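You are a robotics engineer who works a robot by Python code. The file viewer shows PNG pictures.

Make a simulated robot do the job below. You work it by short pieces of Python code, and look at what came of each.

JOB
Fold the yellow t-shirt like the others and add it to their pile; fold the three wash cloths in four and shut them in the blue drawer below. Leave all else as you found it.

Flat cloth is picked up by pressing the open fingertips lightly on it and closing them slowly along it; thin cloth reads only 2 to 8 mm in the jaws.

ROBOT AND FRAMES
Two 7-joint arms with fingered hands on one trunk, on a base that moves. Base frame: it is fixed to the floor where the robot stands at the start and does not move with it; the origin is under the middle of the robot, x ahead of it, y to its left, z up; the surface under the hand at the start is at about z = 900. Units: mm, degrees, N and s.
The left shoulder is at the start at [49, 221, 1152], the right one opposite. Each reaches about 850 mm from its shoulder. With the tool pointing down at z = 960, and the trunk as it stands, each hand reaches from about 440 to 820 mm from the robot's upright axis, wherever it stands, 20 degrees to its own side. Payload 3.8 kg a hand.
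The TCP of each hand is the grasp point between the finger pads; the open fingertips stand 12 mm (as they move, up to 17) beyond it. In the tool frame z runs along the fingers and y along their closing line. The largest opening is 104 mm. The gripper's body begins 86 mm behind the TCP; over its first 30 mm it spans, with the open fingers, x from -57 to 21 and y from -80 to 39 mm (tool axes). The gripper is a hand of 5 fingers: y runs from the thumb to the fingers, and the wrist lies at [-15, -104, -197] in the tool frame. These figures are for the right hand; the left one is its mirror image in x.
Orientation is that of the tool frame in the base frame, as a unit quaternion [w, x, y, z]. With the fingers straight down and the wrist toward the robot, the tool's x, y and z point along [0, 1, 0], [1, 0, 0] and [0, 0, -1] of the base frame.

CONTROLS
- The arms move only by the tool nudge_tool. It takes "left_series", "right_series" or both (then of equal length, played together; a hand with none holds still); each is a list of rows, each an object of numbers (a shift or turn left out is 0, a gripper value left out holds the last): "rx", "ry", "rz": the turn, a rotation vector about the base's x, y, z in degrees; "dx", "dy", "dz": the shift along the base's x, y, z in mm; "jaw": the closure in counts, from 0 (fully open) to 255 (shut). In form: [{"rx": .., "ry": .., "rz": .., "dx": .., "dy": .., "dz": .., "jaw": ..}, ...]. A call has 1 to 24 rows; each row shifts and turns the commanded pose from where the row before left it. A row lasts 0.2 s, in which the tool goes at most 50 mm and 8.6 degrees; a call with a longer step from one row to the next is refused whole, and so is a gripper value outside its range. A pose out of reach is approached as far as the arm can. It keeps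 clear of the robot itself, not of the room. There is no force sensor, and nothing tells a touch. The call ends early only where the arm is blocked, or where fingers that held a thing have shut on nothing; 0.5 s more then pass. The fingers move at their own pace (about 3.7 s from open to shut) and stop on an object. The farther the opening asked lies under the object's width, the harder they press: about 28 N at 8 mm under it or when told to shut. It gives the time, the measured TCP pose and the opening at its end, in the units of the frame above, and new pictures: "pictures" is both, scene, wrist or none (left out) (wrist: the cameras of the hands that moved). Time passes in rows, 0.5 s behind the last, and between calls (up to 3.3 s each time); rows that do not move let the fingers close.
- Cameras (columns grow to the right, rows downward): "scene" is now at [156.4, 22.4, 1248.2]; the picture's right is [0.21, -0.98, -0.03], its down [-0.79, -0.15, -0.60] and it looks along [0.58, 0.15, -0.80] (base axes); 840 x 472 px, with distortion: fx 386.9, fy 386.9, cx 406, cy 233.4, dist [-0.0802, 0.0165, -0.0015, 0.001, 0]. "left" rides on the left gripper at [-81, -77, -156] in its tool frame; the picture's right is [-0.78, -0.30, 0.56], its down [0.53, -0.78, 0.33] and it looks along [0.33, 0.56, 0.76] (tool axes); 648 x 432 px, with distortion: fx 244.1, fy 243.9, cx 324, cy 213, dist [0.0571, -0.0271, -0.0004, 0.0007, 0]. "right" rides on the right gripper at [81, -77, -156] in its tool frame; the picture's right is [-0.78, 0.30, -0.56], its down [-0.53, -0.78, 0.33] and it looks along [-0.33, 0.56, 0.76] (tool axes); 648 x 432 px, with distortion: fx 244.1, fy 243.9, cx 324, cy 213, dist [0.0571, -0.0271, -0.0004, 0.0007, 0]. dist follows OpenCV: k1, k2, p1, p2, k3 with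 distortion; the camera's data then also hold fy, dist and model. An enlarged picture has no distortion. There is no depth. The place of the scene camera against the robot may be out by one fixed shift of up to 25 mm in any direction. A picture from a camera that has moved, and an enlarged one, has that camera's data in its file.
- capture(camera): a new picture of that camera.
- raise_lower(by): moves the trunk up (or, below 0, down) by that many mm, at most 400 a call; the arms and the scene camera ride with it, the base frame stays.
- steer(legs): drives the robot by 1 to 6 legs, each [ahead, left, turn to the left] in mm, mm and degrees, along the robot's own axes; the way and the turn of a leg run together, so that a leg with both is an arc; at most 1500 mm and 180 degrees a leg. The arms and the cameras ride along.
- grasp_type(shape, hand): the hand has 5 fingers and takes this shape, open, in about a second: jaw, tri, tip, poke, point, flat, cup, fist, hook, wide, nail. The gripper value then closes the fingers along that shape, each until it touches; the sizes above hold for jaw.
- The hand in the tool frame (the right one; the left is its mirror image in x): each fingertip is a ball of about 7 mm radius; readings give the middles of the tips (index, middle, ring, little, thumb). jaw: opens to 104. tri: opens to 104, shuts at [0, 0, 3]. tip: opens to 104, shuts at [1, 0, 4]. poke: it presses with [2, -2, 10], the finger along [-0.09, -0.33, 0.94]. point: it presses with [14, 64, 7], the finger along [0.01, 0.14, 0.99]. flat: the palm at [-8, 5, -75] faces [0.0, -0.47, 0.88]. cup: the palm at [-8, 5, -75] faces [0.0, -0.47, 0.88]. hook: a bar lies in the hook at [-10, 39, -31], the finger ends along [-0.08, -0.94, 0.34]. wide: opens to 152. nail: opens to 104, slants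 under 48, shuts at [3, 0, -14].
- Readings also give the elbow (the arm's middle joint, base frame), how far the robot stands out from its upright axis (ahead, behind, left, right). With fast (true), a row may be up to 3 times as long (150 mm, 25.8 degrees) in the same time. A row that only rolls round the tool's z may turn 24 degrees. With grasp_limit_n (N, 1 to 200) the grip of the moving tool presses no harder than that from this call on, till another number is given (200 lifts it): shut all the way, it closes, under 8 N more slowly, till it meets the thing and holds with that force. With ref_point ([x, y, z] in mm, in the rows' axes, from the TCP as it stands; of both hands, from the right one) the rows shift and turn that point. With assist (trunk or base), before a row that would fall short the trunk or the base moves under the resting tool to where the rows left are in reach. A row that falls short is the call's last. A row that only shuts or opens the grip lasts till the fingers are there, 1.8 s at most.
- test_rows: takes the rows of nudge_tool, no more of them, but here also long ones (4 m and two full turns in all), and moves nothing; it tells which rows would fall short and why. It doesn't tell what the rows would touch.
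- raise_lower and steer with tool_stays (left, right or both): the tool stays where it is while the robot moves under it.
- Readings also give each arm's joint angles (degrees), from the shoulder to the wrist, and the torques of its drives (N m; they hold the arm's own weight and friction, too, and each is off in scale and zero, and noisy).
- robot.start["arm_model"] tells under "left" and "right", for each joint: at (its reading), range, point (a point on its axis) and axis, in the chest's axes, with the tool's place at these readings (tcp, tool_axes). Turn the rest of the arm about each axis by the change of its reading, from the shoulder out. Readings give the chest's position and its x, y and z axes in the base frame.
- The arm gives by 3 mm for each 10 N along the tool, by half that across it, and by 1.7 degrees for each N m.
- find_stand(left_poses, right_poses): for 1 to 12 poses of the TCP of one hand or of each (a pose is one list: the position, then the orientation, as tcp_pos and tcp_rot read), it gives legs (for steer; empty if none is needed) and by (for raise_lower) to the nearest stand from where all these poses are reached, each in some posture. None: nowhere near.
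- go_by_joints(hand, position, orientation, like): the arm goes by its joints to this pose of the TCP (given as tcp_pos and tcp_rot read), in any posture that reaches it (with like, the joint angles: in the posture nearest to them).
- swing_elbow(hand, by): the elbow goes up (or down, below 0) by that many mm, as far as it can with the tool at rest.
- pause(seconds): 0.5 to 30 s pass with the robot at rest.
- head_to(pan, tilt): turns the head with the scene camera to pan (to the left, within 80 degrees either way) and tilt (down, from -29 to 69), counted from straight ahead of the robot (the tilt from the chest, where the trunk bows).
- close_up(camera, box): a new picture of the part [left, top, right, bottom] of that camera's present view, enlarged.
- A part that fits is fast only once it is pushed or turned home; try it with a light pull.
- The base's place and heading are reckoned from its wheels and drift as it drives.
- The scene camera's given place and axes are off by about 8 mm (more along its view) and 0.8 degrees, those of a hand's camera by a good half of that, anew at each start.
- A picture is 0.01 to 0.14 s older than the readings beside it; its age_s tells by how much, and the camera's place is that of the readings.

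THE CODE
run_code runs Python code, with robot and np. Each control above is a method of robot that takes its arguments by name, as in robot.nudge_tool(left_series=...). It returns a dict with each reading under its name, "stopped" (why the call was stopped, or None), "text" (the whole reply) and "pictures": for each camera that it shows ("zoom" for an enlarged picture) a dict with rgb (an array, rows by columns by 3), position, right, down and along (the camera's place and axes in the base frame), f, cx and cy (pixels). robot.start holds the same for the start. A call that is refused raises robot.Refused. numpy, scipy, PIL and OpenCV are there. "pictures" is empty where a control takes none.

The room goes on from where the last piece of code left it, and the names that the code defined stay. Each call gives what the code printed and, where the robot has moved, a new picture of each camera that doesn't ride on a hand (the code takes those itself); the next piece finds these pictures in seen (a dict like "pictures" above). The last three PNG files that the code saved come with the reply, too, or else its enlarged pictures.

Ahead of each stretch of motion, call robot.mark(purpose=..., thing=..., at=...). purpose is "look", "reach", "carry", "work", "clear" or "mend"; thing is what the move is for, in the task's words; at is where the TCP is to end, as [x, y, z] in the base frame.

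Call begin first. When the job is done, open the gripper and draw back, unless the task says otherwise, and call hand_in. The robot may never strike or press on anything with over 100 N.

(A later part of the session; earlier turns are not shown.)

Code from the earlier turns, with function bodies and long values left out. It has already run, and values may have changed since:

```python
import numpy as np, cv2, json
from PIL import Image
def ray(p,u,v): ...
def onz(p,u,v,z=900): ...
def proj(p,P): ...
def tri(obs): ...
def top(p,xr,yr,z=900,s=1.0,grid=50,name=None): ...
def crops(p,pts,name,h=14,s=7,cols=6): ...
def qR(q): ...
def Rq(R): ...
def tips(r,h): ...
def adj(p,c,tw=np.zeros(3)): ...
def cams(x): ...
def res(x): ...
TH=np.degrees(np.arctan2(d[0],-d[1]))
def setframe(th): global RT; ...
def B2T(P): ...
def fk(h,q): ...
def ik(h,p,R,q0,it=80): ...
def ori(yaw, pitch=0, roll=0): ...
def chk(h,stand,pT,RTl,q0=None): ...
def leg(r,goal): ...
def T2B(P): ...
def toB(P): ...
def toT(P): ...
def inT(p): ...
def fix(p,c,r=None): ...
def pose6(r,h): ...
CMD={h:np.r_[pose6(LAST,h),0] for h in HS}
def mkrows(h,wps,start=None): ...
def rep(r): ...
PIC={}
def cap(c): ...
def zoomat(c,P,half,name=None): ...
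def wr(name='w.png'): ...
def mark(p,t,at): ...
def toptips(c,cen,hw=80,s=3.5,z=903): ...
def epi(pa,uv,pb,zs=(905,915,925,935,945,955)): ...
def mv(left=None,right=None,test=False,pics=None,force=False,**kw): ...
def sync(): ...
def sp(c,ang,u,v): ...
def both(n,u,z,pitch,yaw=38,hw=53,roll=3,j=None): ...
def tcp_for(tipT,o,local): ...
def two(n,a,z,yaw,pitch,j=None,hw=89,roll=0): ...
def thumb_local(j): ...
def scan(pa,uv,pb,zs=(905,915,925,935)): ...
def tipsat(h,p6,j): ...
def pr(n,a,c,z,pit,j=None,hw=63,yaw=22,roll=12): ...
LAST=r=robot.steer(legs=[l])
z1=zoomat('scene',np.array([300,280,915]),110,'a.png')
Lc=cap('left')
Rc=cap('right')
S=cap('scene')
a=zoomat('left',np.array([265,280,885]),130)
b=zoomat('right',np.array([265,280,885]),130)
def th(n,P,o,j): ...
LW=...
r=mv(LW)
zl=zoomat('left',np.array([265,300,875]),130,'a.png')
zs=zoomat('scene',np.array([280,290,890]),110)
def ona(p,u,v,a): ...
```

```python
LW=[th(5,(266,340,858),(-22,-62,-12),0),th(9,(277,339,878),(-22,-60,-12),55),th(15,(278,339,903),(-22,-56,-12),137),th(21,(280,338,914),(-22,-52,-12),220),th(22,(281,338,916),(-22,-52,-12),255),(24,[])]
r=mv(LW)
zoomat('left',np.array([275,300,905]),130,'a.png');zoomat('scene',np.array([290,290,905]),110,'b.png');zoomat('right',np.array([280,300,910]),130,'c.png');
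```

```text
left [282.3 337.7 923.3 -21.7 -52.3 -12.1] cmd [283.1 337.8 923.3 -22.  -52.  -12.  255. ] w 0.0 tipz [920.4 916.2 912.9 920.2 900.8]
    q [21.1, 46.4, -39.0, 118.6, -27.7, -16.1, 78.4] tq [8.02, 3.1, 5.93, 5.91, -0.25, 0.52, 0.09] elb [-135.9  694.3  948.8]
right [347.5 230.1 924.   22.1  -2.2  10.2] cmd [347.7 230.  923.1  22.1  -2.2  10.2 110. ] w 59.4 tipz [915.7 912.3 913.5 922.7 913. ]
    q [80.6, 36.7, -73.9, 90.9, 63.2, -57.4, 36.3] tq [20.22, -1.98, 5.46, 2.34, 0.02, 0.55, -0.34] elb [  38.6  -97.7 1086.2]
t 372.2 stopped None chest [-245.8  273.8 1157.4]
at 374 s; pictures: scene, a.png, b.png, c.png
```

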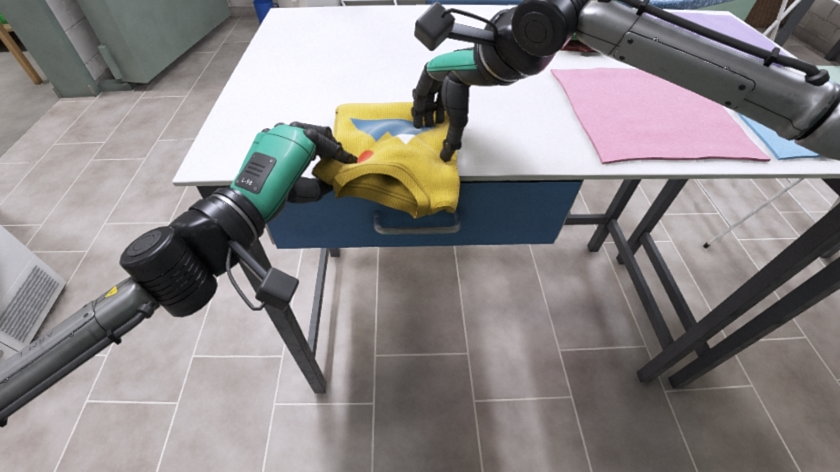

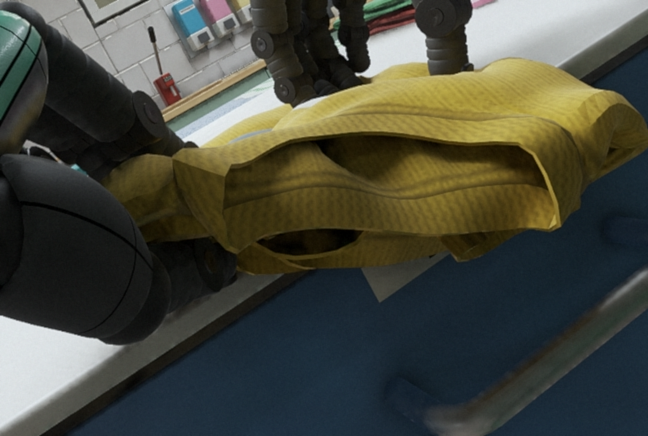

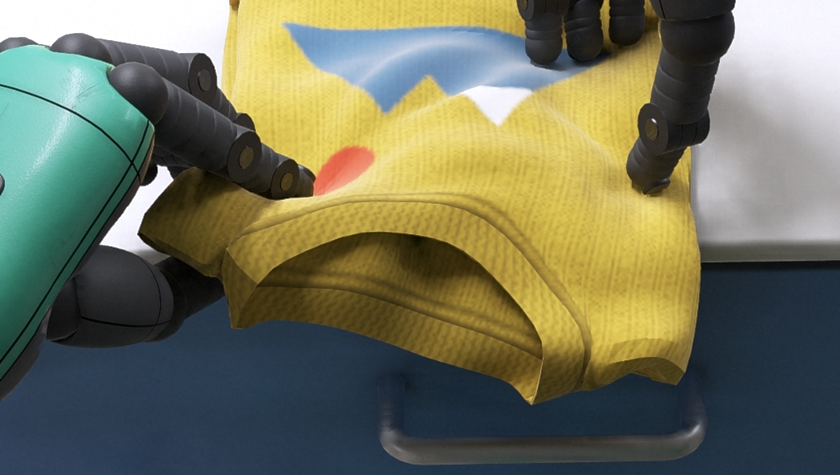

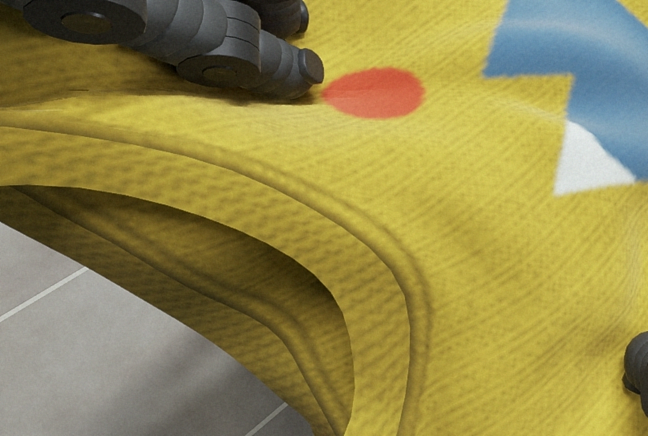

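```python
print(LAST['left_fingertips'])
RW=[(3,[346,228,962,22,-6,10,80]),th(9,(232,212,962),(22,-34,11),35),th(14,(204,216,890),(22,-53,12),0),th(18,(220,221,862),(22,-60,12),0)]
mark('reach','yellow t-shirt',[284,224,922])
r=mv(right=RW)
zr=zoomat('right',np.array([265,250,875]),130,'a.png');zs=zoomat('scene',np.array([280,270,890]),110,'b.png');zl=zoomat('left',np.array([265,240,880]),100,'c.png')
```

```text
[[-6.6, 7.4, 4.3], [11.4, 5.3, 4.8], [27.5, 1.2, 1.3], [42.9, 2.9, -11.9], [0.0, -17.3, 3.1]]
left [282.3 337.5 923.8 -21.8 -52.4 -12.1] cmd [283.1 337.8 923.3 -22.  -52.  -12.  255. ] w 0.0 tipz [920.9 915.4 913.1 919.9 903.1]
    q [21.0, 46.2, -38.9, 118.4, -27.8, -15.9, 78.4] tq [7.84, 3.47, 5.45, 5.42, -0.17, 0.28, 0.1] elb [-136.8  693.4  948.9]
right [244.7 230.4 914.8  22.1 -59.8  12. ] cmd [245.2 230.5 914.6  22.  -60.   12.    0. ] w 101.0 tipz [956.  955.5 956.1 962.  855.2]
    q [18.1, 48.9, -46.8, 120.6, -73.4, -23.1, 118.2] tq [10.37, -0.24, 3.21, 7.36, -0.21, -0.34, -0.23] elb [-147.3 -152.6  952.2]
t 378.6 stopped None chest [-246.2  273.8 1158.4]
at 381 s; pictures: scene, a.png, b.png, c.png
```

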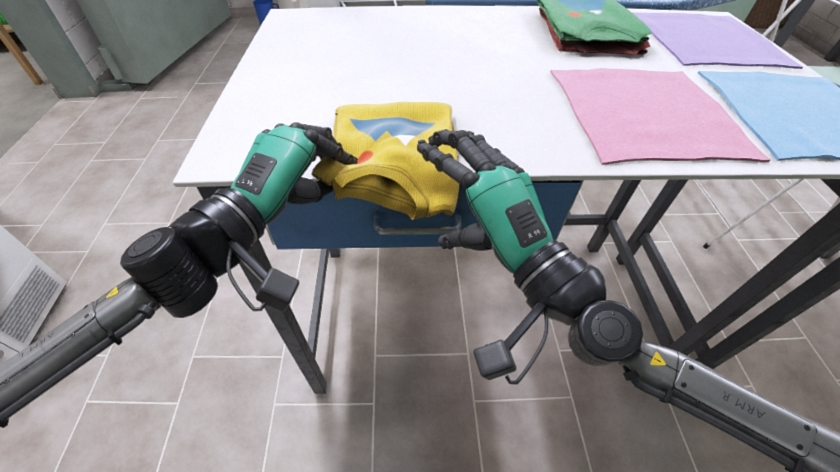

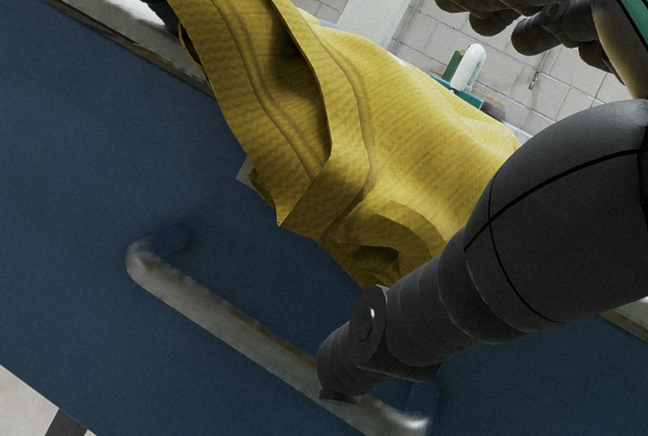

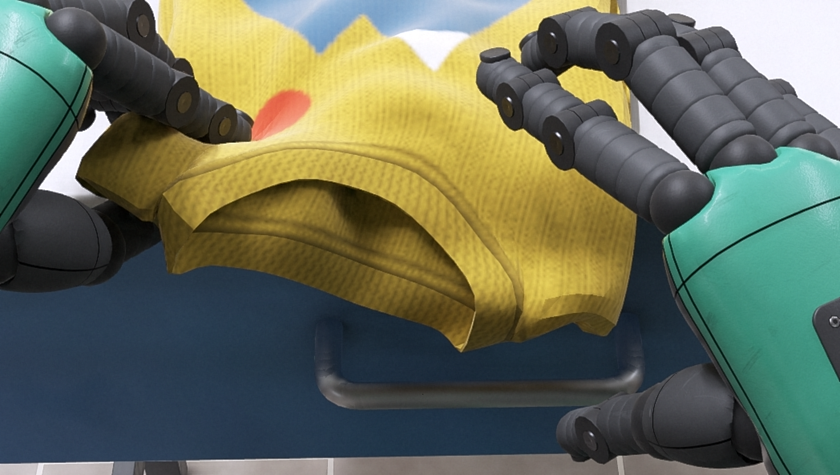

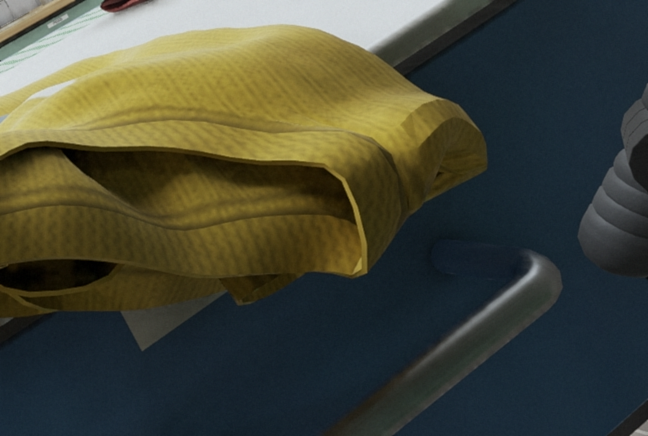

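```python
print('collar tip R',tri([(zr,279,224),(zs,461,350),(zl,363,274)]))
for uv in ((362,287),(320,243),(250,183)): print(uv,[ona(zr,*uv,a).tolist() for a in (245,260,275)])
print('handle L',tri([(zr,140,258),(zs,335,392)]))
print(toT(tips(LAST,'right')).round(1))
```

```text
collar tip R (array([241.3, 256.9, 876.6]), [1.3, 1.3, 1.2])
(362, 287) [[245.0, 226.9, 871.2], [260.0, 228.3, 865.9], [275.0, 229.7, 860.5]]
(320, 243) [[245.0, 243.9, 875.6], [260.0, 246.7, 870.6], [275.0, 249.5, 865.6]]
(250, 183) [[245.0, 272.0, 879.9], [260.0, 277.0, 875.2], [275.0, 282.1, 870.6]]
handle L (array([262.9, 301.3, 833. ]), [1.1, 1.1])
[[270.  247.8 963. ]
 [281.5 234.6 962.5]
 [287.4 217.6 963.1]
 [280.6 195.9 969. ]
 [218.3 219.6 862.2]]
at 381 s; pictures: none, as the robot has not moved
```

```python
RW=[th(2,(238,222,856),(22,-62,12),0),th(5,(268,224,856),(22,-62,12),0),th(9,(277,224,876),(22,-60,12),55),th(15,(278,224,903),(22,-56,12),137),th(21,(280,224,914),(22,-52,12),220),th(22,(281,224,916),(22,-52,12),255),(24,[])]
r=mv(right=RW);print(r['right_fingertips'])
zr=zoomat('right',np.array([270,265,905]),130,'a.png');zs=zoomat('scene',np.array([290,280,905]),110,'b.png');zl=zoomat('left',np.array([270,280,905]),130,'c.png')
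```

```text
left [282.3 337.5 923.8 -21.8 -52.4 -12.1] cmd [283.1 337.8 923.3 -22.  -52.  -12.  255. ] w 0.0 tipz [920.9 915.4 913.1 919.9 903.1]
    q [21.0, 46.2, -38.9, 118.4, -27.8, -15.9, 78.4] tq [7.54, 3.69, 5.84, 5.54, -0.12, 0.38, 0.09] elb [-136.8  693.4  948.9]
right [283.2 224.1 924.3  22.4 -52.2  11.7] cmd [283.1 224.2 923.3  22.  -52.   12.  255. ] w 10.3 tipz [935.9 915.6 924.4 948.2 930.8]
    q [35.6, 52.9, -56.4, 118.5, -42.2, -24.1, 101.1] tq [13.67, 0.16, 4.47, 6.3, -0.13, -0.02, -0.24] elb [ -98.5 -164.3  987.9]
t 389.8 stopped None chest [-246.2  273.8 1158.4]
[[5.8, 24.4, 2.4], [-7.7, 1.0, 2.6], [-27.0, 13.2, 0.0], [-41.8, 37.3, -11.1], [9.0, 11.4, -5.7]]
at 390 s; pictures: scene, a.png, b.png, c.png
```

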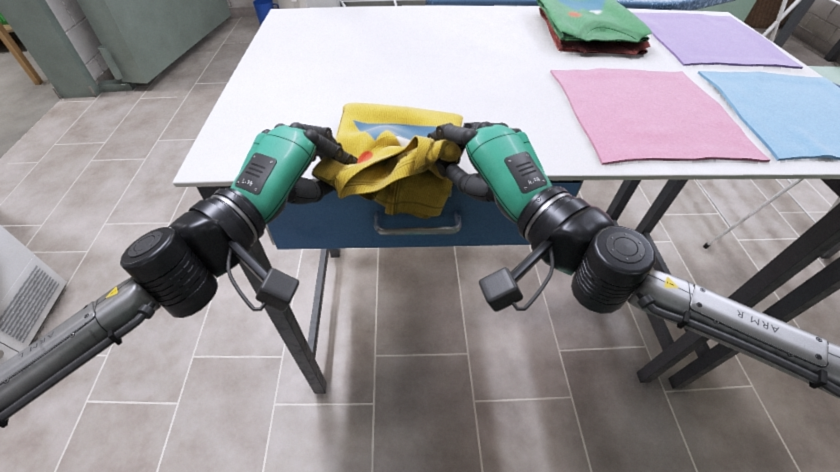

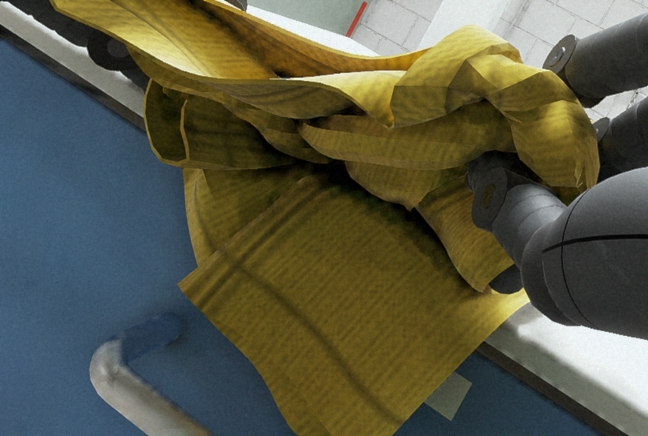

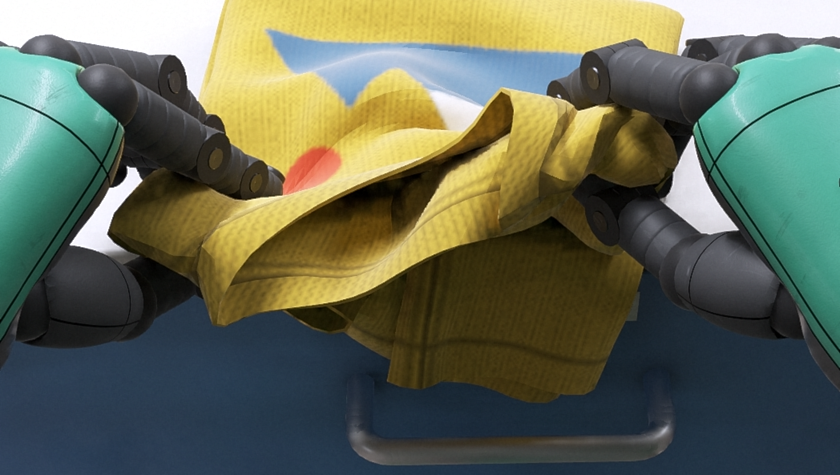

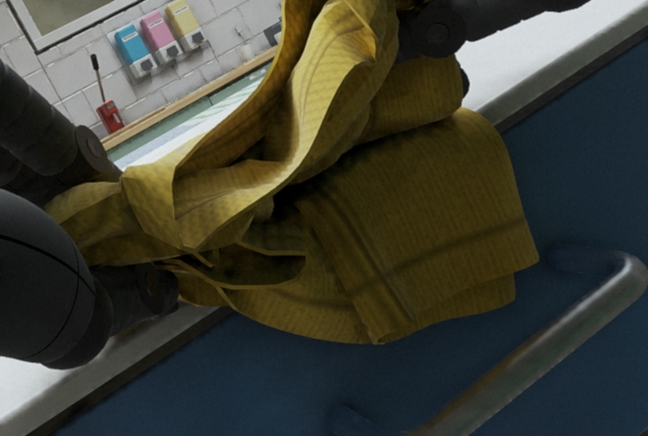

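```python
print('flap corner',tri([(zl,538,262),(zs,596,388)]))
print('seam corner',tri([(zl,378,344),(zs,388,381),(zr,180,286)]))
print('bottom corner',tri([(zl,514,300),(zs,548,402)]))
print('edge bend',tri([(zl,478,112),(zs,643,262),(zr,528,298)]))
zr2=zoomat('right',np.array([275,225,870]),130,'a.png')
top(cap('scene'),(220,560),(120,440),915,2.5,20,'t.png');
```

```text
flap corner (array([268.5, 220.9, 855.8]), [0.6, 0.6])
seam corner (array([260.3, 290.9, 869.1]), [1.3, 1.9, 1.0])
bottom corner (array([266. , 237.5, 851.5]), [0.7, 0.7])
edge bend (array([277.2, 206.8, 910.9]), [3.4, 3.5, 6.5])
at 390 s; pictures: a.png, t.png
```

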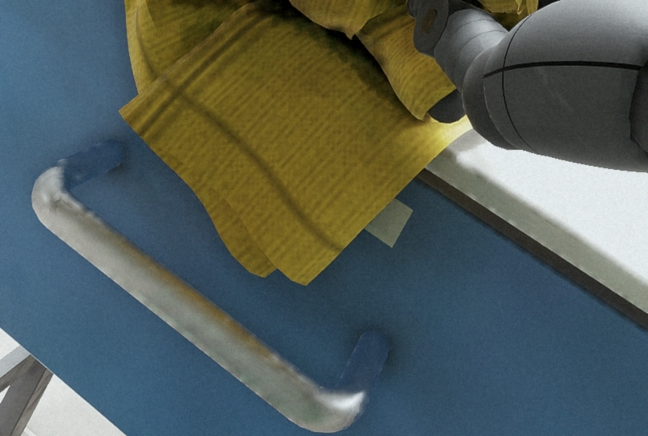

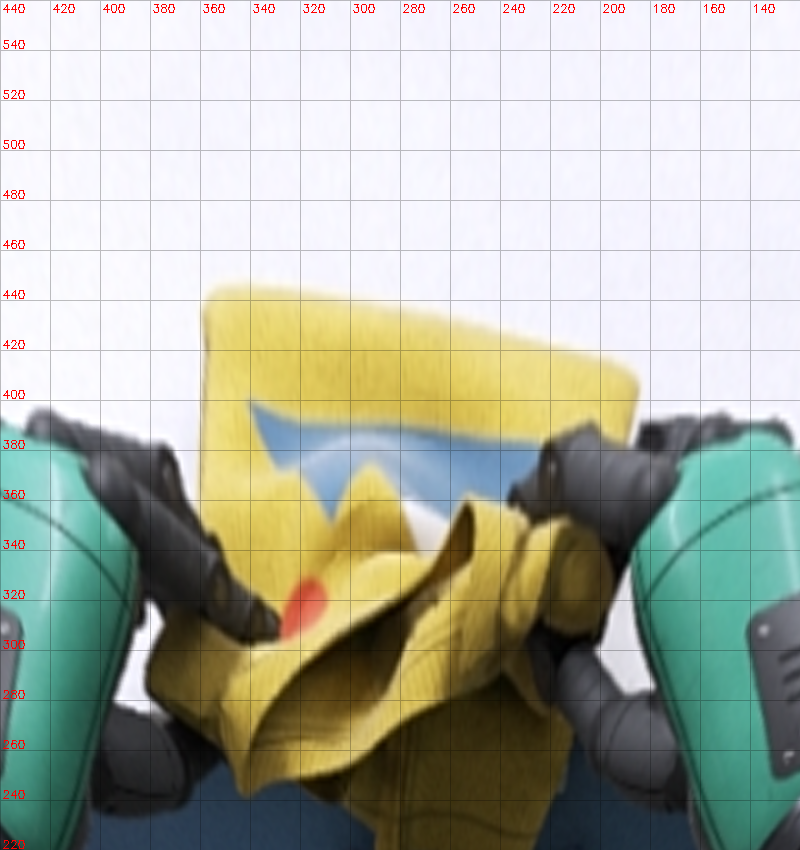

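```python
mark('mend','yellow t-shirt',[350,226,922])
RW=[(4,[276,221,923,22,-50,12,185]),(9,[236,210,922,22,-45,12,170]),(13,[240,208,975,22,-30,11,170]),(20,[345,222,975,22,-4,10,170])]
r=mv(right=RW)
zs=zoomat('scene',np.array([300,280,905]),110,'b.png');zl=zoomat('left',np.array([270,260,895]),130,'c.png');zr=zoomat('right',np.array([310,260,915]),170,'a.png')
```

```text
left [282.5 337.4 924.  -21.8 -52.4 -12.1] cmd [283.1 337.8 923.3 -22.  -52.  -12.  255. ] w 0.0 tipz [921.1 915.6 913.3 920.1 903.3]
    q [21.1, 46.3, -39.0, 118.6, -27.7, -16.0, 78.4] tq [7.64, 4.07, 5.45, 5.32, -0.15, 0.39, 0.09] elb [-135.6  693.5  949. ]
right [344.2 221.8 975.8  22.3  -4.2  10. ] cmd [345. 222. 975.  22.  -4.  10. 170.] w 35.4 tipz [968.  965.  966.3 975.6 963.9]
    q [86.2, 39.6, -74.0, 94.4, 67.0, -59.3, 36.8] tq [20.94, -1.5, 5.99, 1.89, -0.05, 0.81, -0.26] elb [  36.  -110.5 1112. ]
t 394.9 stopped None chest [-246.   273.6 1157.7]
at 395 s; pictures: scene, b.png, c.png, a.png
```

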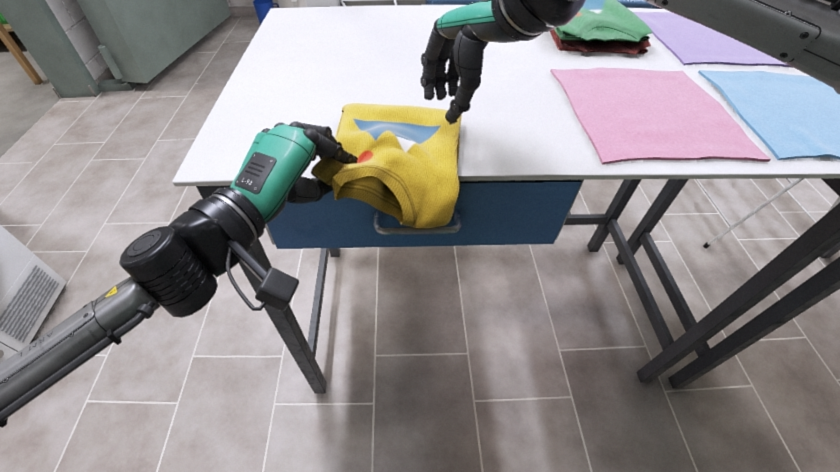

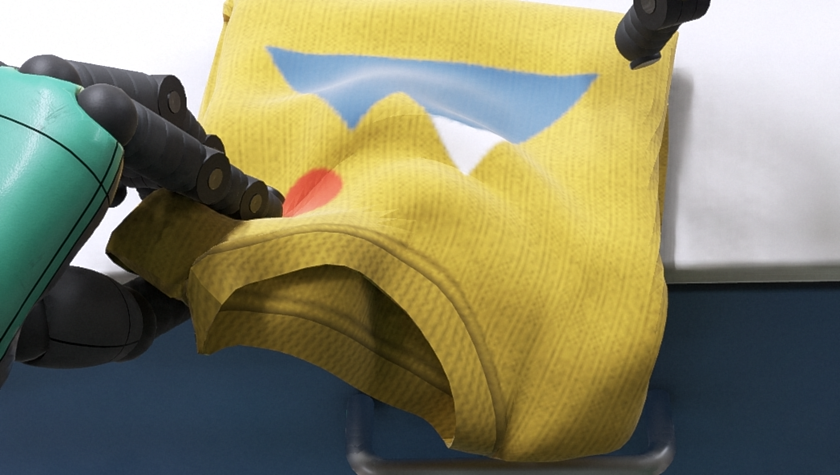

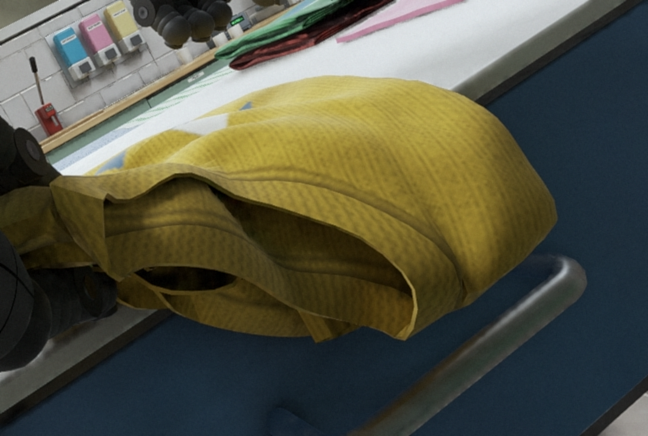

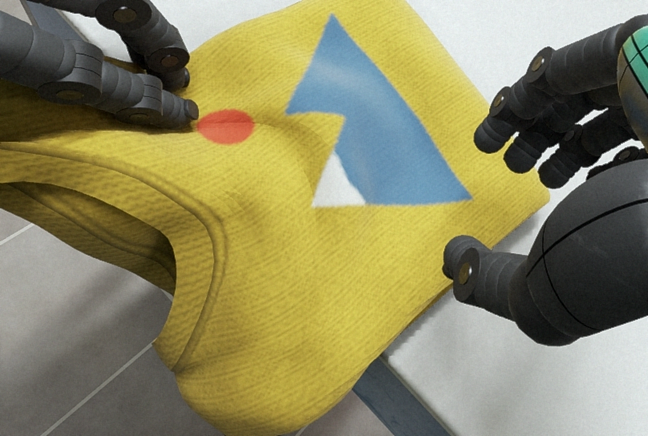

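```python
RW=[(4,[339,228,930,22,-2,10]),(6,[339,228,920.5]),(12,[373,233,920.5])]
LW=[(6,[]),(12,[291,338,931])]
r=mv(LW,RW)
zs=zoomat('scene',np.array([300,280,905]),110,'b.png');zl=zoomat('left',np.array([270,260,895]),130,'c.png');top(cap('scene'),(220,560),(120,440),915,2.5,20,'t.png');
```

```text
left [290.4 338.  931.4 -21.8 -52.3 -12.1] cmd [291. 338. 931. -22. -52. -12. 255.] w 0.0 tipz [928.5 923.  920.7 927.5 910.7]
    q [24.2, 46.9, -40.5, 117.8, -25.3, -16.6, 77.9] tq [8.81, 3.71, 6.38, 5.61, -0.17, 0.41, 0.13] elb [-125.7  695.2  954. ]
right [372.  232.9 922.4  22.3  -1.9  10. ] cmd [373.  233.  920.5  22.   -2.   10.  170. ] w 34.3 tipz [913.7 910.7 911.3 921.1 911.5]
    q [82.4, 32.8, -75.2, 83.0, 66.1, -55.9, 32.0] tq [19.87, -1.57, 4.57, 1.93, -0.2, 0.54, -0.38] elb [  49.7  -79.3 1091.1]
t 397.7 stopped None chest [-246.4  273.8 1157.7]
at 399 s; pictures: scene, b.png, c.png, t.png
```

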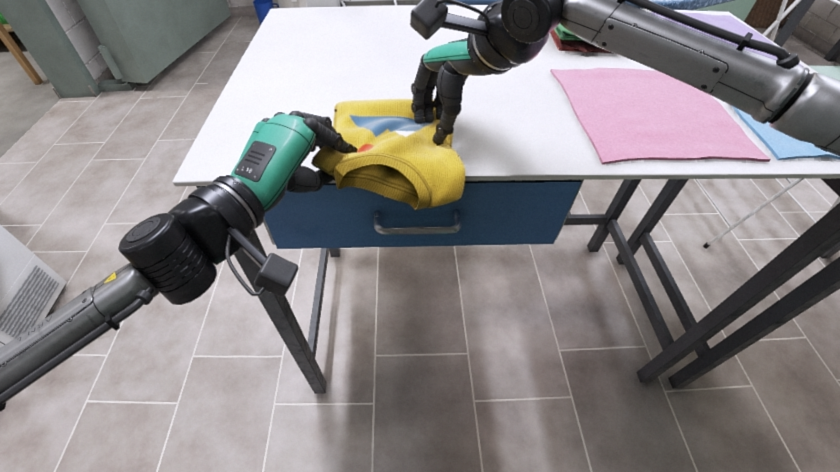

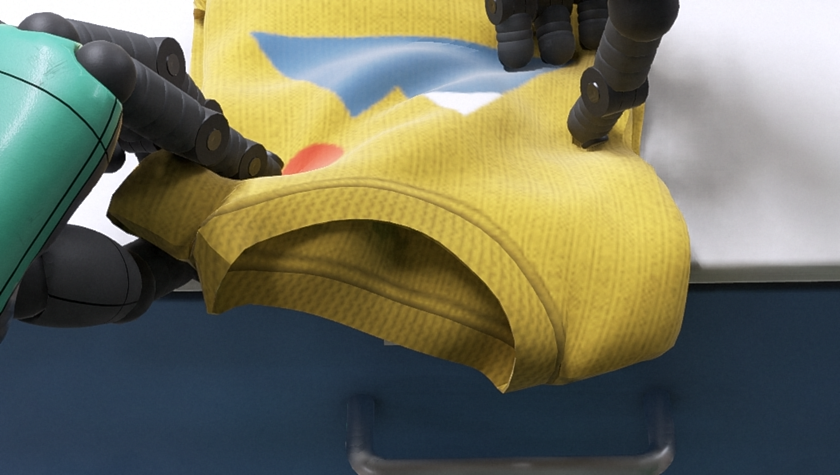

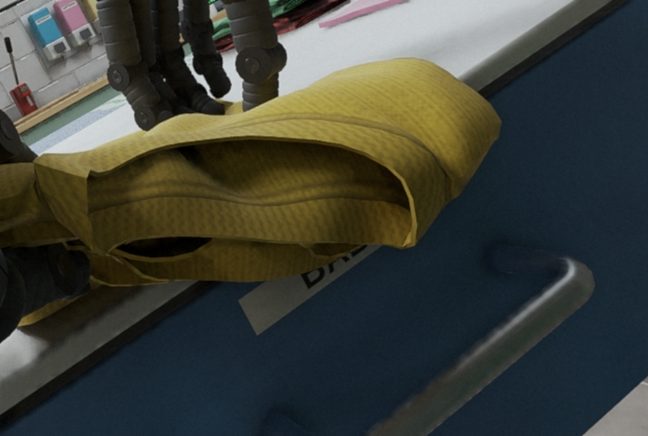

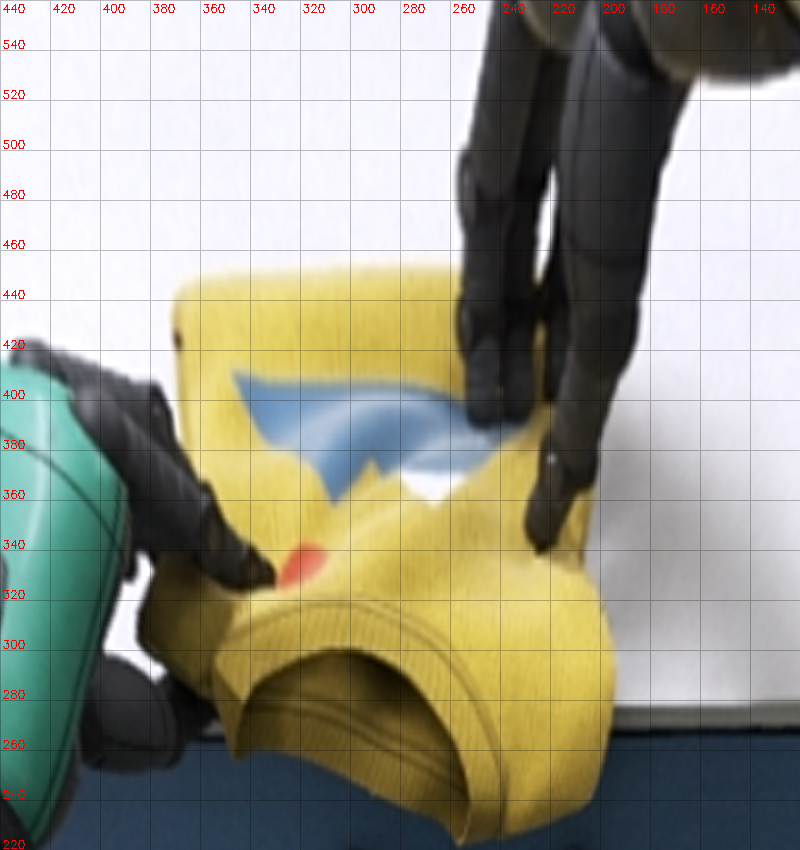

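```python
RW=[(3,[368,231,962,22,-6,10,130]),th(9,(232,208,965),(22,-36,10),70),th(14,(200,210,892),(22,-58,8),45),th(19,(222,217,860),(22,-72,6),40)]
mark('reach','yellow t-shirt',[288,226,926])
print(robot.start['arm_model']['right'].get('range'))
if mv(right=RW,test=True):
    r=mv(right=RW)
    zr=zoomat('right',np.array([265,240,880]),110,'a.png');zs=zoomat('scene',np.array([280,270,890]),110,'b.png');zl=zoomat('left',np.array([265,240,880]),100,'c.png')
```

```text
[[-66.0, 170.0], [-23.0, 147.0], [-147.0, 147.0], [2.0, 144.0], [-164.0, 164.0], [-115.0, 115.0], [-172.0, 172.0]]
step 23 mm 6.0 deg; every row is in reach
left [290.7 338.  931.3 -21.8 -52.3 -12.1] cmd [291. 338. 931. -22. -52. -12. 255.] w 0.0 tipz [928.4 922.9 920.6 927.4 910.6]
    q [24.1, 46.9, -40.5, 117.8, -25.4, -16.6, 77.9] tq [8.63, 3.1, 6.59, 5.9, -0.26, 0.48, 0.11] elb [-126.6  694.9  955.1]
right [234.4 222.1 909.9  21.6 -72.    6.3] cmd [234.1 221.5 909.3  22.  -72.    6.   40. ] w 86.7 tipz [950.2 949.9 951.2 954.8 852.9]
    q [24.1, 50.3, -61.5, 115.7, -95.5, -44.0, 133.0] tq [10.2, 0.0, 3.38, 7.02, -0.15, -0.68, -0.29] elb [-132.6 -154.2  959. ]
t 403.6 stopped None chest [-245.8  273.7 1158.3]
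at 404 s; pictures: scene, a.png, b.png, c.png
```

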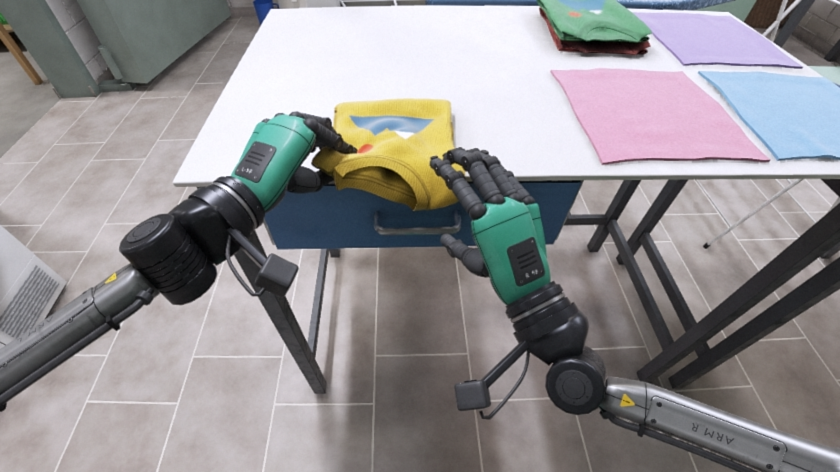

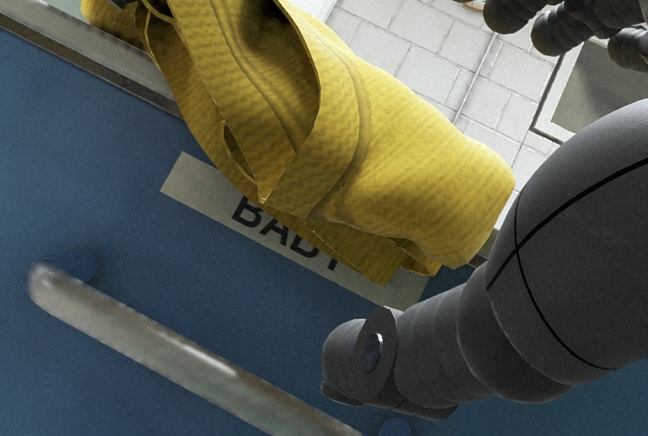

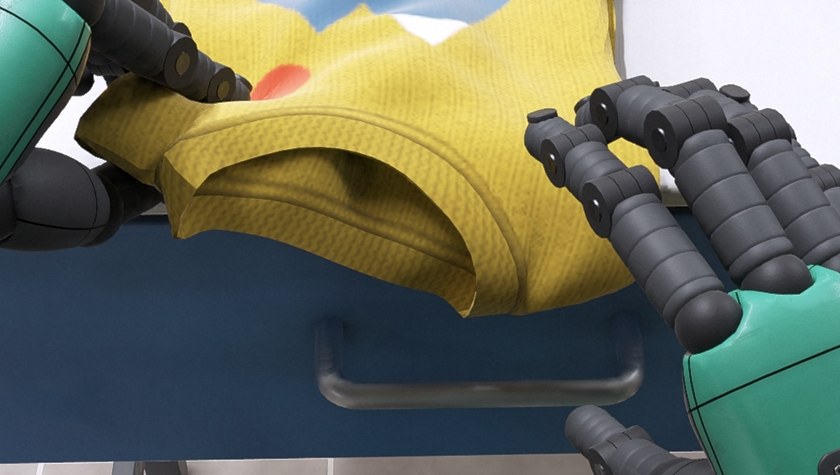

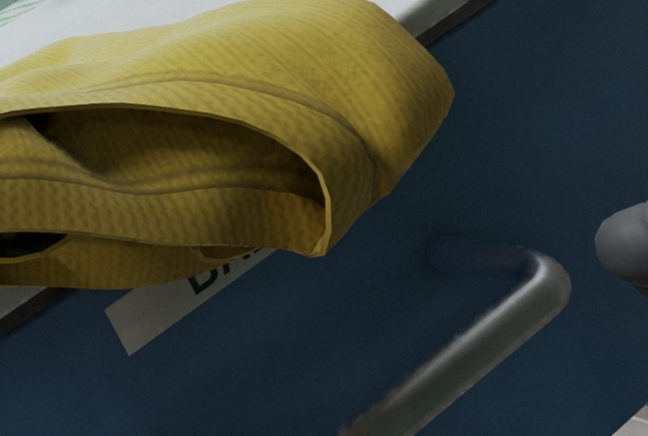

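```python
print(zr['position'])
for n,uv in (('hem bottom corner',(385,286)),('flap corner',(434,275)),('shoulder',(455,267)),('hem mid',(300,238)),('collar',(262,203)),('label BR',(405,309)),('label BL',(160,190)),('handle top',(180,342))):
    print(n,[ona(zr,*uv,a).tolist() for a in (250,265,291)])
print(ona(zr,350,320,222),ona(zr,335,400,222))
```

```text
[ 48.  219.7 893.2]
hem bottom corner [[250.0, 217.1, 874.1], [265.0, 216.9, 872.7], [291.0, 216.6, 870.3]]
flap corner [[250.0, 206.9, 882.0], [265.0, 206.0, 881.2], [291.0, 204.3, 879.8]]
shoulder [[250.0, 202.9, 886.2], [265.0, 201.6, 885.6], [291.0, 199.5, 884.7]]
hem mid [[250.0, 242.4, 874.8], [265.0, 244.0, 873.4], [291.0, 247.0, 871.0]]
collar [[250.0, 255.6, 878.0], [265.0, 258.3, 876.9], [291.0, 262.9, 874.9]]
label BR [[250.0, 210.1, 871.5], [265.0, 209.3, 869.9], [291.0, 208.1, 867.1]]
label BL [[250.0, 281.5, 869.0], [265.0, 286.0, 867.2], [291.0, 294.0, 864.1]]
handle top [[250.0, 257.3, 840.1], [265.0, 260.1, 836.1], [291.0, 264.9, 829.3]]
[222.  221.2 867.3] [222.  216.8 852.2]
at 404 s; pictures: none, as the robot has not moved
```

```python
RW=[th(2,(238,222,856),(22,-74,6),40),th(6,(280,230,856),(22,-74,6),40),th(11,(280,230,890),(22,-72,6),85),th(14,(280,230,905),(22,-68,8),120)]
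r=mv(right=RW)
zr=zoomat('right',np.array([275,245,900]),110,'a.png');zl=zoomat('left',np.array([270,250,900]),100,'c.png')
```

```text
left [290.8 337.8 931.3 -21.8 -52.3 -12.1] cmd [291. 338. 931. -22. -52. -12. 255.] w 0.0 tipz [928.4 922.9 920.6 927.4 910.6]
    q [24.2, 46.9, -40.5, 117.9, -25.3, -16.6, 77.9] tq [8.93, 3.5, 6.48, 5.68, -0.24, 0.48, 0.13] elb [-126.   696.3  954. ]
right [289.5 233.6 938.5  21.8 -67.9   8.3] cmd [289.6 233.4 938.1  22.  -68.    8.  120. ] w 57.0 tipz [962.2 961.8 963.  969.2 898.2]
    q [32.0, 47.0, -57.8, 112.8, -82.1, -32.6, 127.6] tq [13.21, -0.31, 4.16, 7.02, -0.13, -0.47, -0.26] elb [-100.4 -142.9  960.9]
t 406.7 stopped None chest [-245.5  273.8 1157.8]
at 407 s; pictures: scene, a.png, c.png
```

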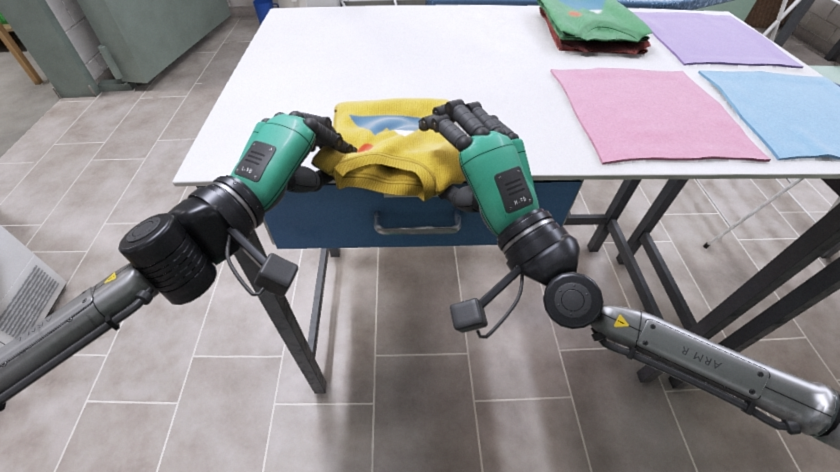

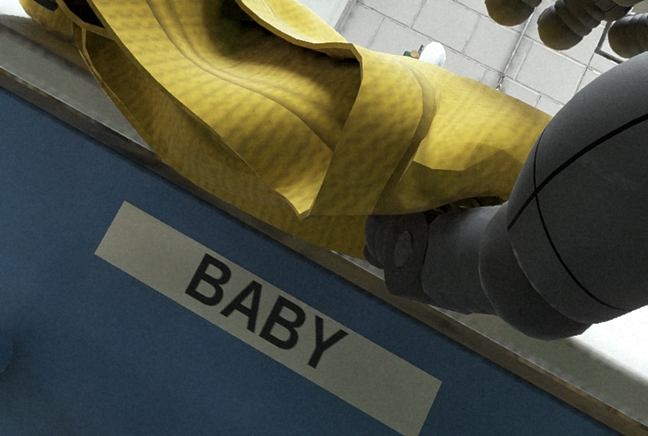

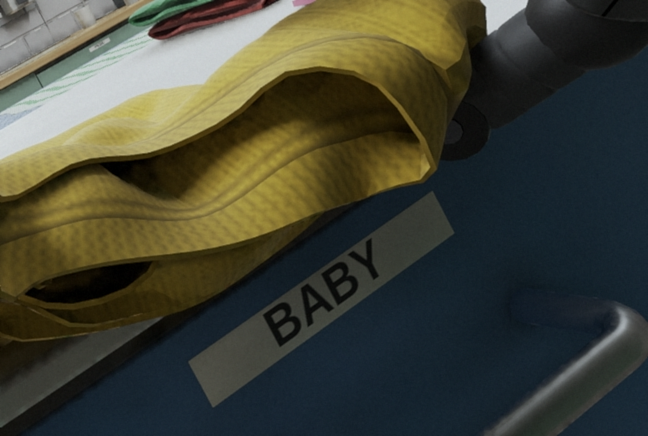

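```python
RW=[th(3,(283,230,916),(22,-64,9),155),th(8,(291,230,921),(22,-57,11),222),th(9,(291,230,923),(22,-55,12),255),(12,[])]
r=mv(right=RW);print(r['right_fingertips'],r['left_fingertips'])
zr=zoomat('right',np.array([280,265,915]),130,'a.png');zl=zoomat('left',np.array([275,280,915]),130,'c.png');zs=zoomat('scene',np.array([320,280,915]),110,'b.png')
```

```text
left [290.8 337.9 931.3 -21.8 -52.3 -12.1] cmd [291. 338. 931. -22. -52. -12. 255.] w 0.0 tipz [928.4 922.9 920.6 927.4 910.6]
    q [24.2, 46.9, -40.5, 117.8, -25.3, -16.6, 77.9] tq [8.75, 3.45, 6.54, 5.7, -0.19, 0.47, 0.11] elb [-127.  696.  954.]
right [292.8 229.8 930.7  21.9 -55.   11.8] cmd [292.7 230.  930.4  22.  -55.   12.  255. ] w 0.0 tipz [927.6 922.3 920.4 927.  907.3]
    q [39.1, 52.0, -59.9, 116.5, -50.2, -25.7, 109.1] tq [13.93, -0.24, 4.58, 5.77, -0.2, -0.24, -0.26] elb [ -87.2 -161.   990.1]
t 409.8 stopped None chest [-245.8  273.8 1157.8]
[[6.1, 7.5, 5.3], [-11.4, 4.0, 6.0], [-27.8, 0.1, 0.2], [-43.6, 2.0, -12.1], [-0.4, -16.7, 4.8]] [[-6.6, 7.4, 4.3], [13.6, 3.9, 4.6], [26.7, 0.8, 1.5], [42.8, 1.7, -12.1], [0.0, -13.7, 4.7]]
at 410 s; pictures: scene, a.png, c.png, b.png
```

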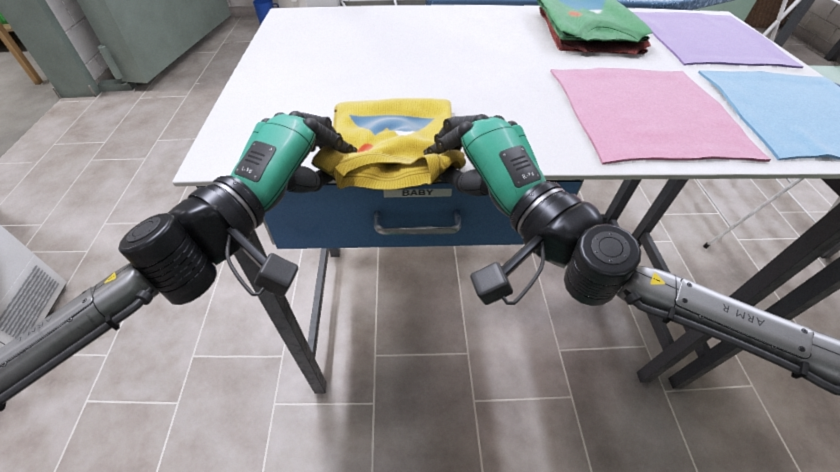

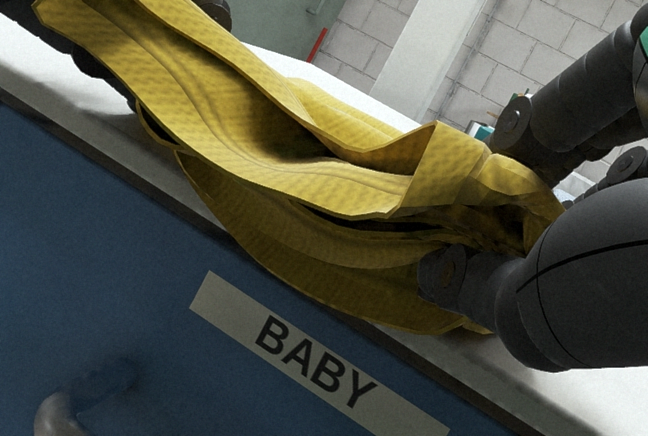

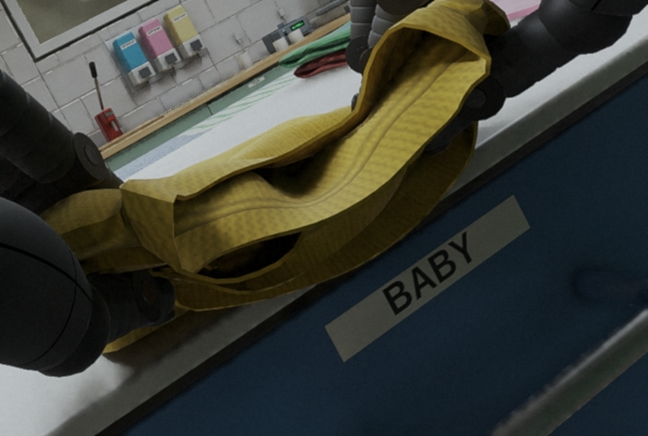

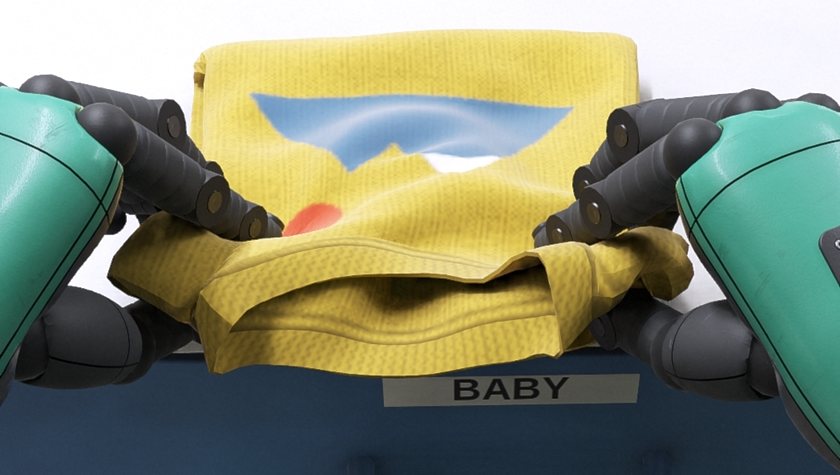

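```python
a=zoomat('right',np.array([283,228,915]),55,'a.png');b=zoomat('left',np.array([283,338,915]),55,'b.png');c=zoomat('left',np.array([283,232,912]),45,'c.png')
```

```text
at 410 s; pictures: a.png, b.png, c.png
```

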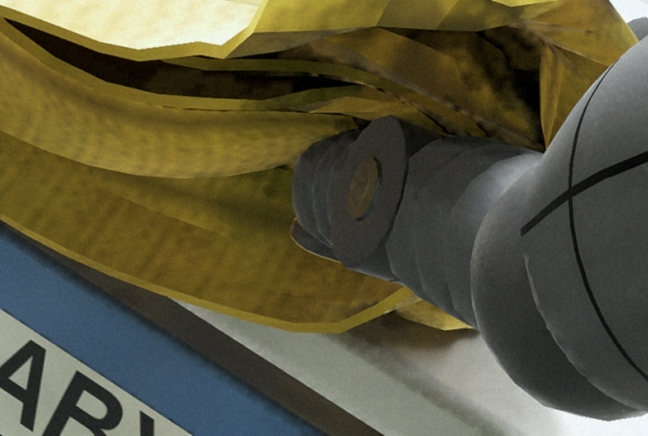

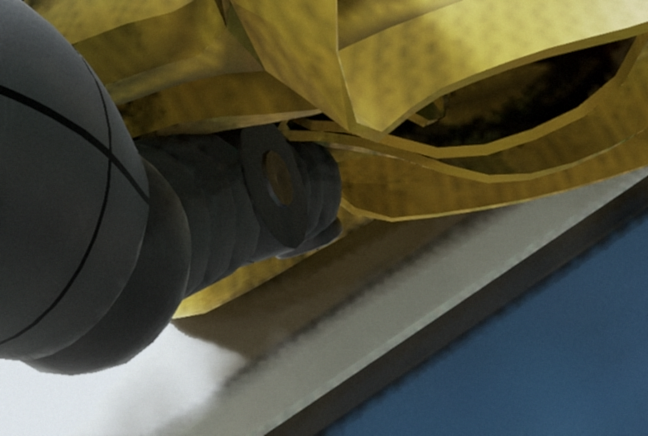

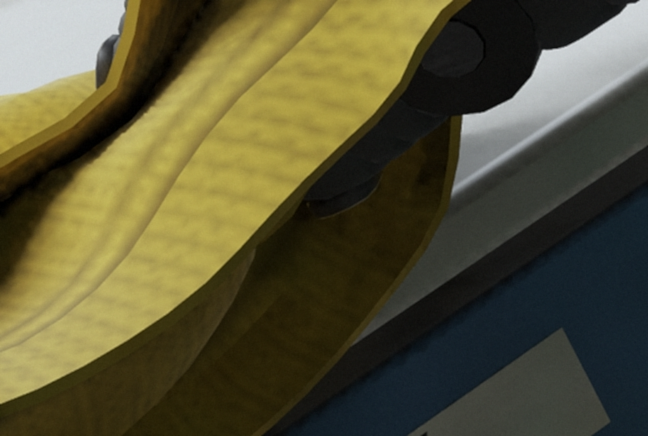

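```python
W=[pr(4,305,284,965,-52,hw=54),pr(9,355,284,1045,-44,hw=55),pr(14,400,284,1110,-36,hw=56),pr(18,412,284,1160,-32,hw=56)]
LW,RW=[w[0] for w in W],[w[1] for w in W]
mark('carry','yellow t-shirt',[690,-66,975])
r=mv(LW,RW);print(r['right_fingertips'],r['left_fingertips'])
wr()
```

```text
left [ 411.9  339.7 1159.4  -22.2  -32.2  -12. ] cmd [ 412.  340. 1160.  -22.  -32.  -12.  255.] w 0.0 tipz [1153.9 1148.3 1146.6 1155.8 1141.2]
    q [98.9, 42.9, -73.7, 90.5, 68.5, -39.9, 34.0] tq [14.74, -0.18, 9.28, 0.76, -0.33, 1.16, 0.12] elb [  24.2  674.9 1167. ]
right [ 412.5  228.6 1160.4   22.1  -32.2   11.9] cmd [ 412.  228. 1160.   22.  -32.   12.  255.] w 0.0 tipz [1153.5 1151.1 1148.4 1156.9 1141.9]
    q [112.8, 42.1, -92.1, 90.3, 70.8, -32.7, 43.2] tq [20.7, -2.04, 5.99, -0.62, -0.1, 0.81, -0.22] elb [  23.4 -119.7 1215. ]
t 414.3 stopped None chest [-246.2  273.8 1159. ]
[[7.1, 4.5, 4.3], [-8.6, 6.5, 5.1], [-27.8, 1.0, 0.8], [-43.6, 2.0, -12.1], [0.1, -14.4, 4.6]] [[-6.6, 7.4, 4.3], [13.6, 3.9, 4.6], [27.3, -0.4, 1.0], [42.8, 1.7, -12.1], [0.0, -13.7, 4.7]]
at 415 s; pictures: scene, w.png
```

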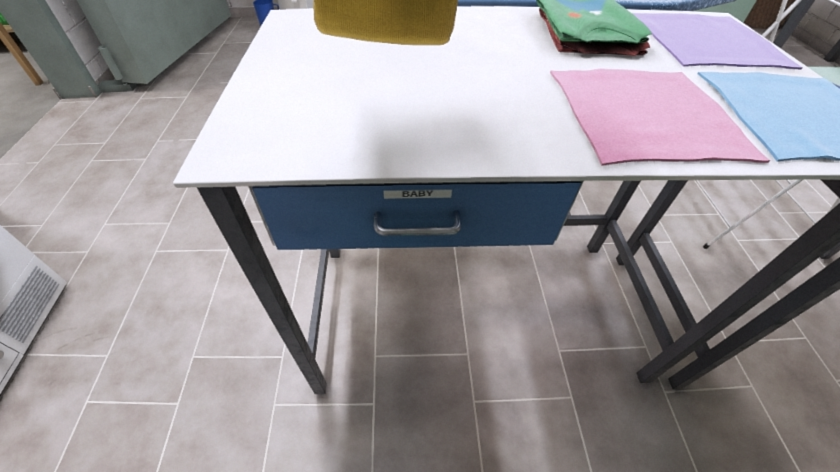

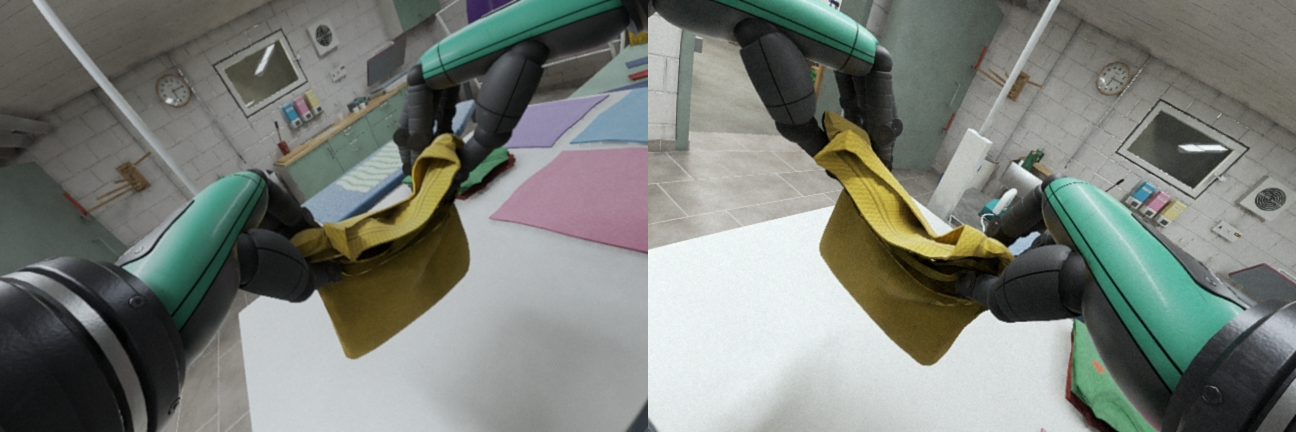

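```python
S=cap('scene');Lc=PIC['left'];Rc=PIC['right']
print('bottom L',tri([(S,320,33),(Lc,352,358),(Rc,173,252)]),'bottom R',tri([(S,448,43),(Lc,467,272),(Rc,280,365)]))
l=leg(LAST,(55,-122,0));print(l)
LAST=r=robot.steer(legs=[l]);sync();rep(r)
print(toT(list(r['robot x, y, heading'][:2])+[0]),r['robot x, y, heading'][2]-TH)
wr()
```

```text
bottom L (array([ 436. ,  377. , 1027.3]), [3.7, 2.9, 5.3]) bottom R (array([ 435.9,  208.4, 1010.7]), [2.3, 3.3, 3.6])
[304.7828253120149, -394.667719133559, -0.2026268444784165]
left [ 725.4  -50.6 1159.2  -22.   -32.2  -12.1] cmd [ 725.4  -50.6 1159.2  -22.   -32.2  -12.1  255. ] w 0.0 tipz [1153.8 1148.1 1146.3 1155.6 1141. ]
    q [98.9, 43.0, -73.7, 90.6, 68.4, -39.9, 34.0] tq [15.64, -0.46, 9.26, 0.3, -0.23, 1.03, 0.12] elb [ 336.4  284.  1167. ]
right [ 726.3 -161.9 1159.4   22.2  -32.1   12. ] cmd [ 726.3 -161.9 1159.4   22.2  -32.1   12.   255. ] w 0.0 tipz [1152.8 1150.1 1147.4 1155.8 1141. ]
    q [112.8, 42.2, -92.1, 90.5, 70.6, -32.6, 43.3] tq [21.52, -2.09, 6.09, -1.06, 0.01, 0.83, -0.37] elb [ 337.8 -510.6 1215. ]
t 418.6 stopped None chest [  67.5 -118.1 1159.2]
[  57.6 -116.     0. ] 0.4026268444784158
at 419 s; pictures: scene, w.png
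```

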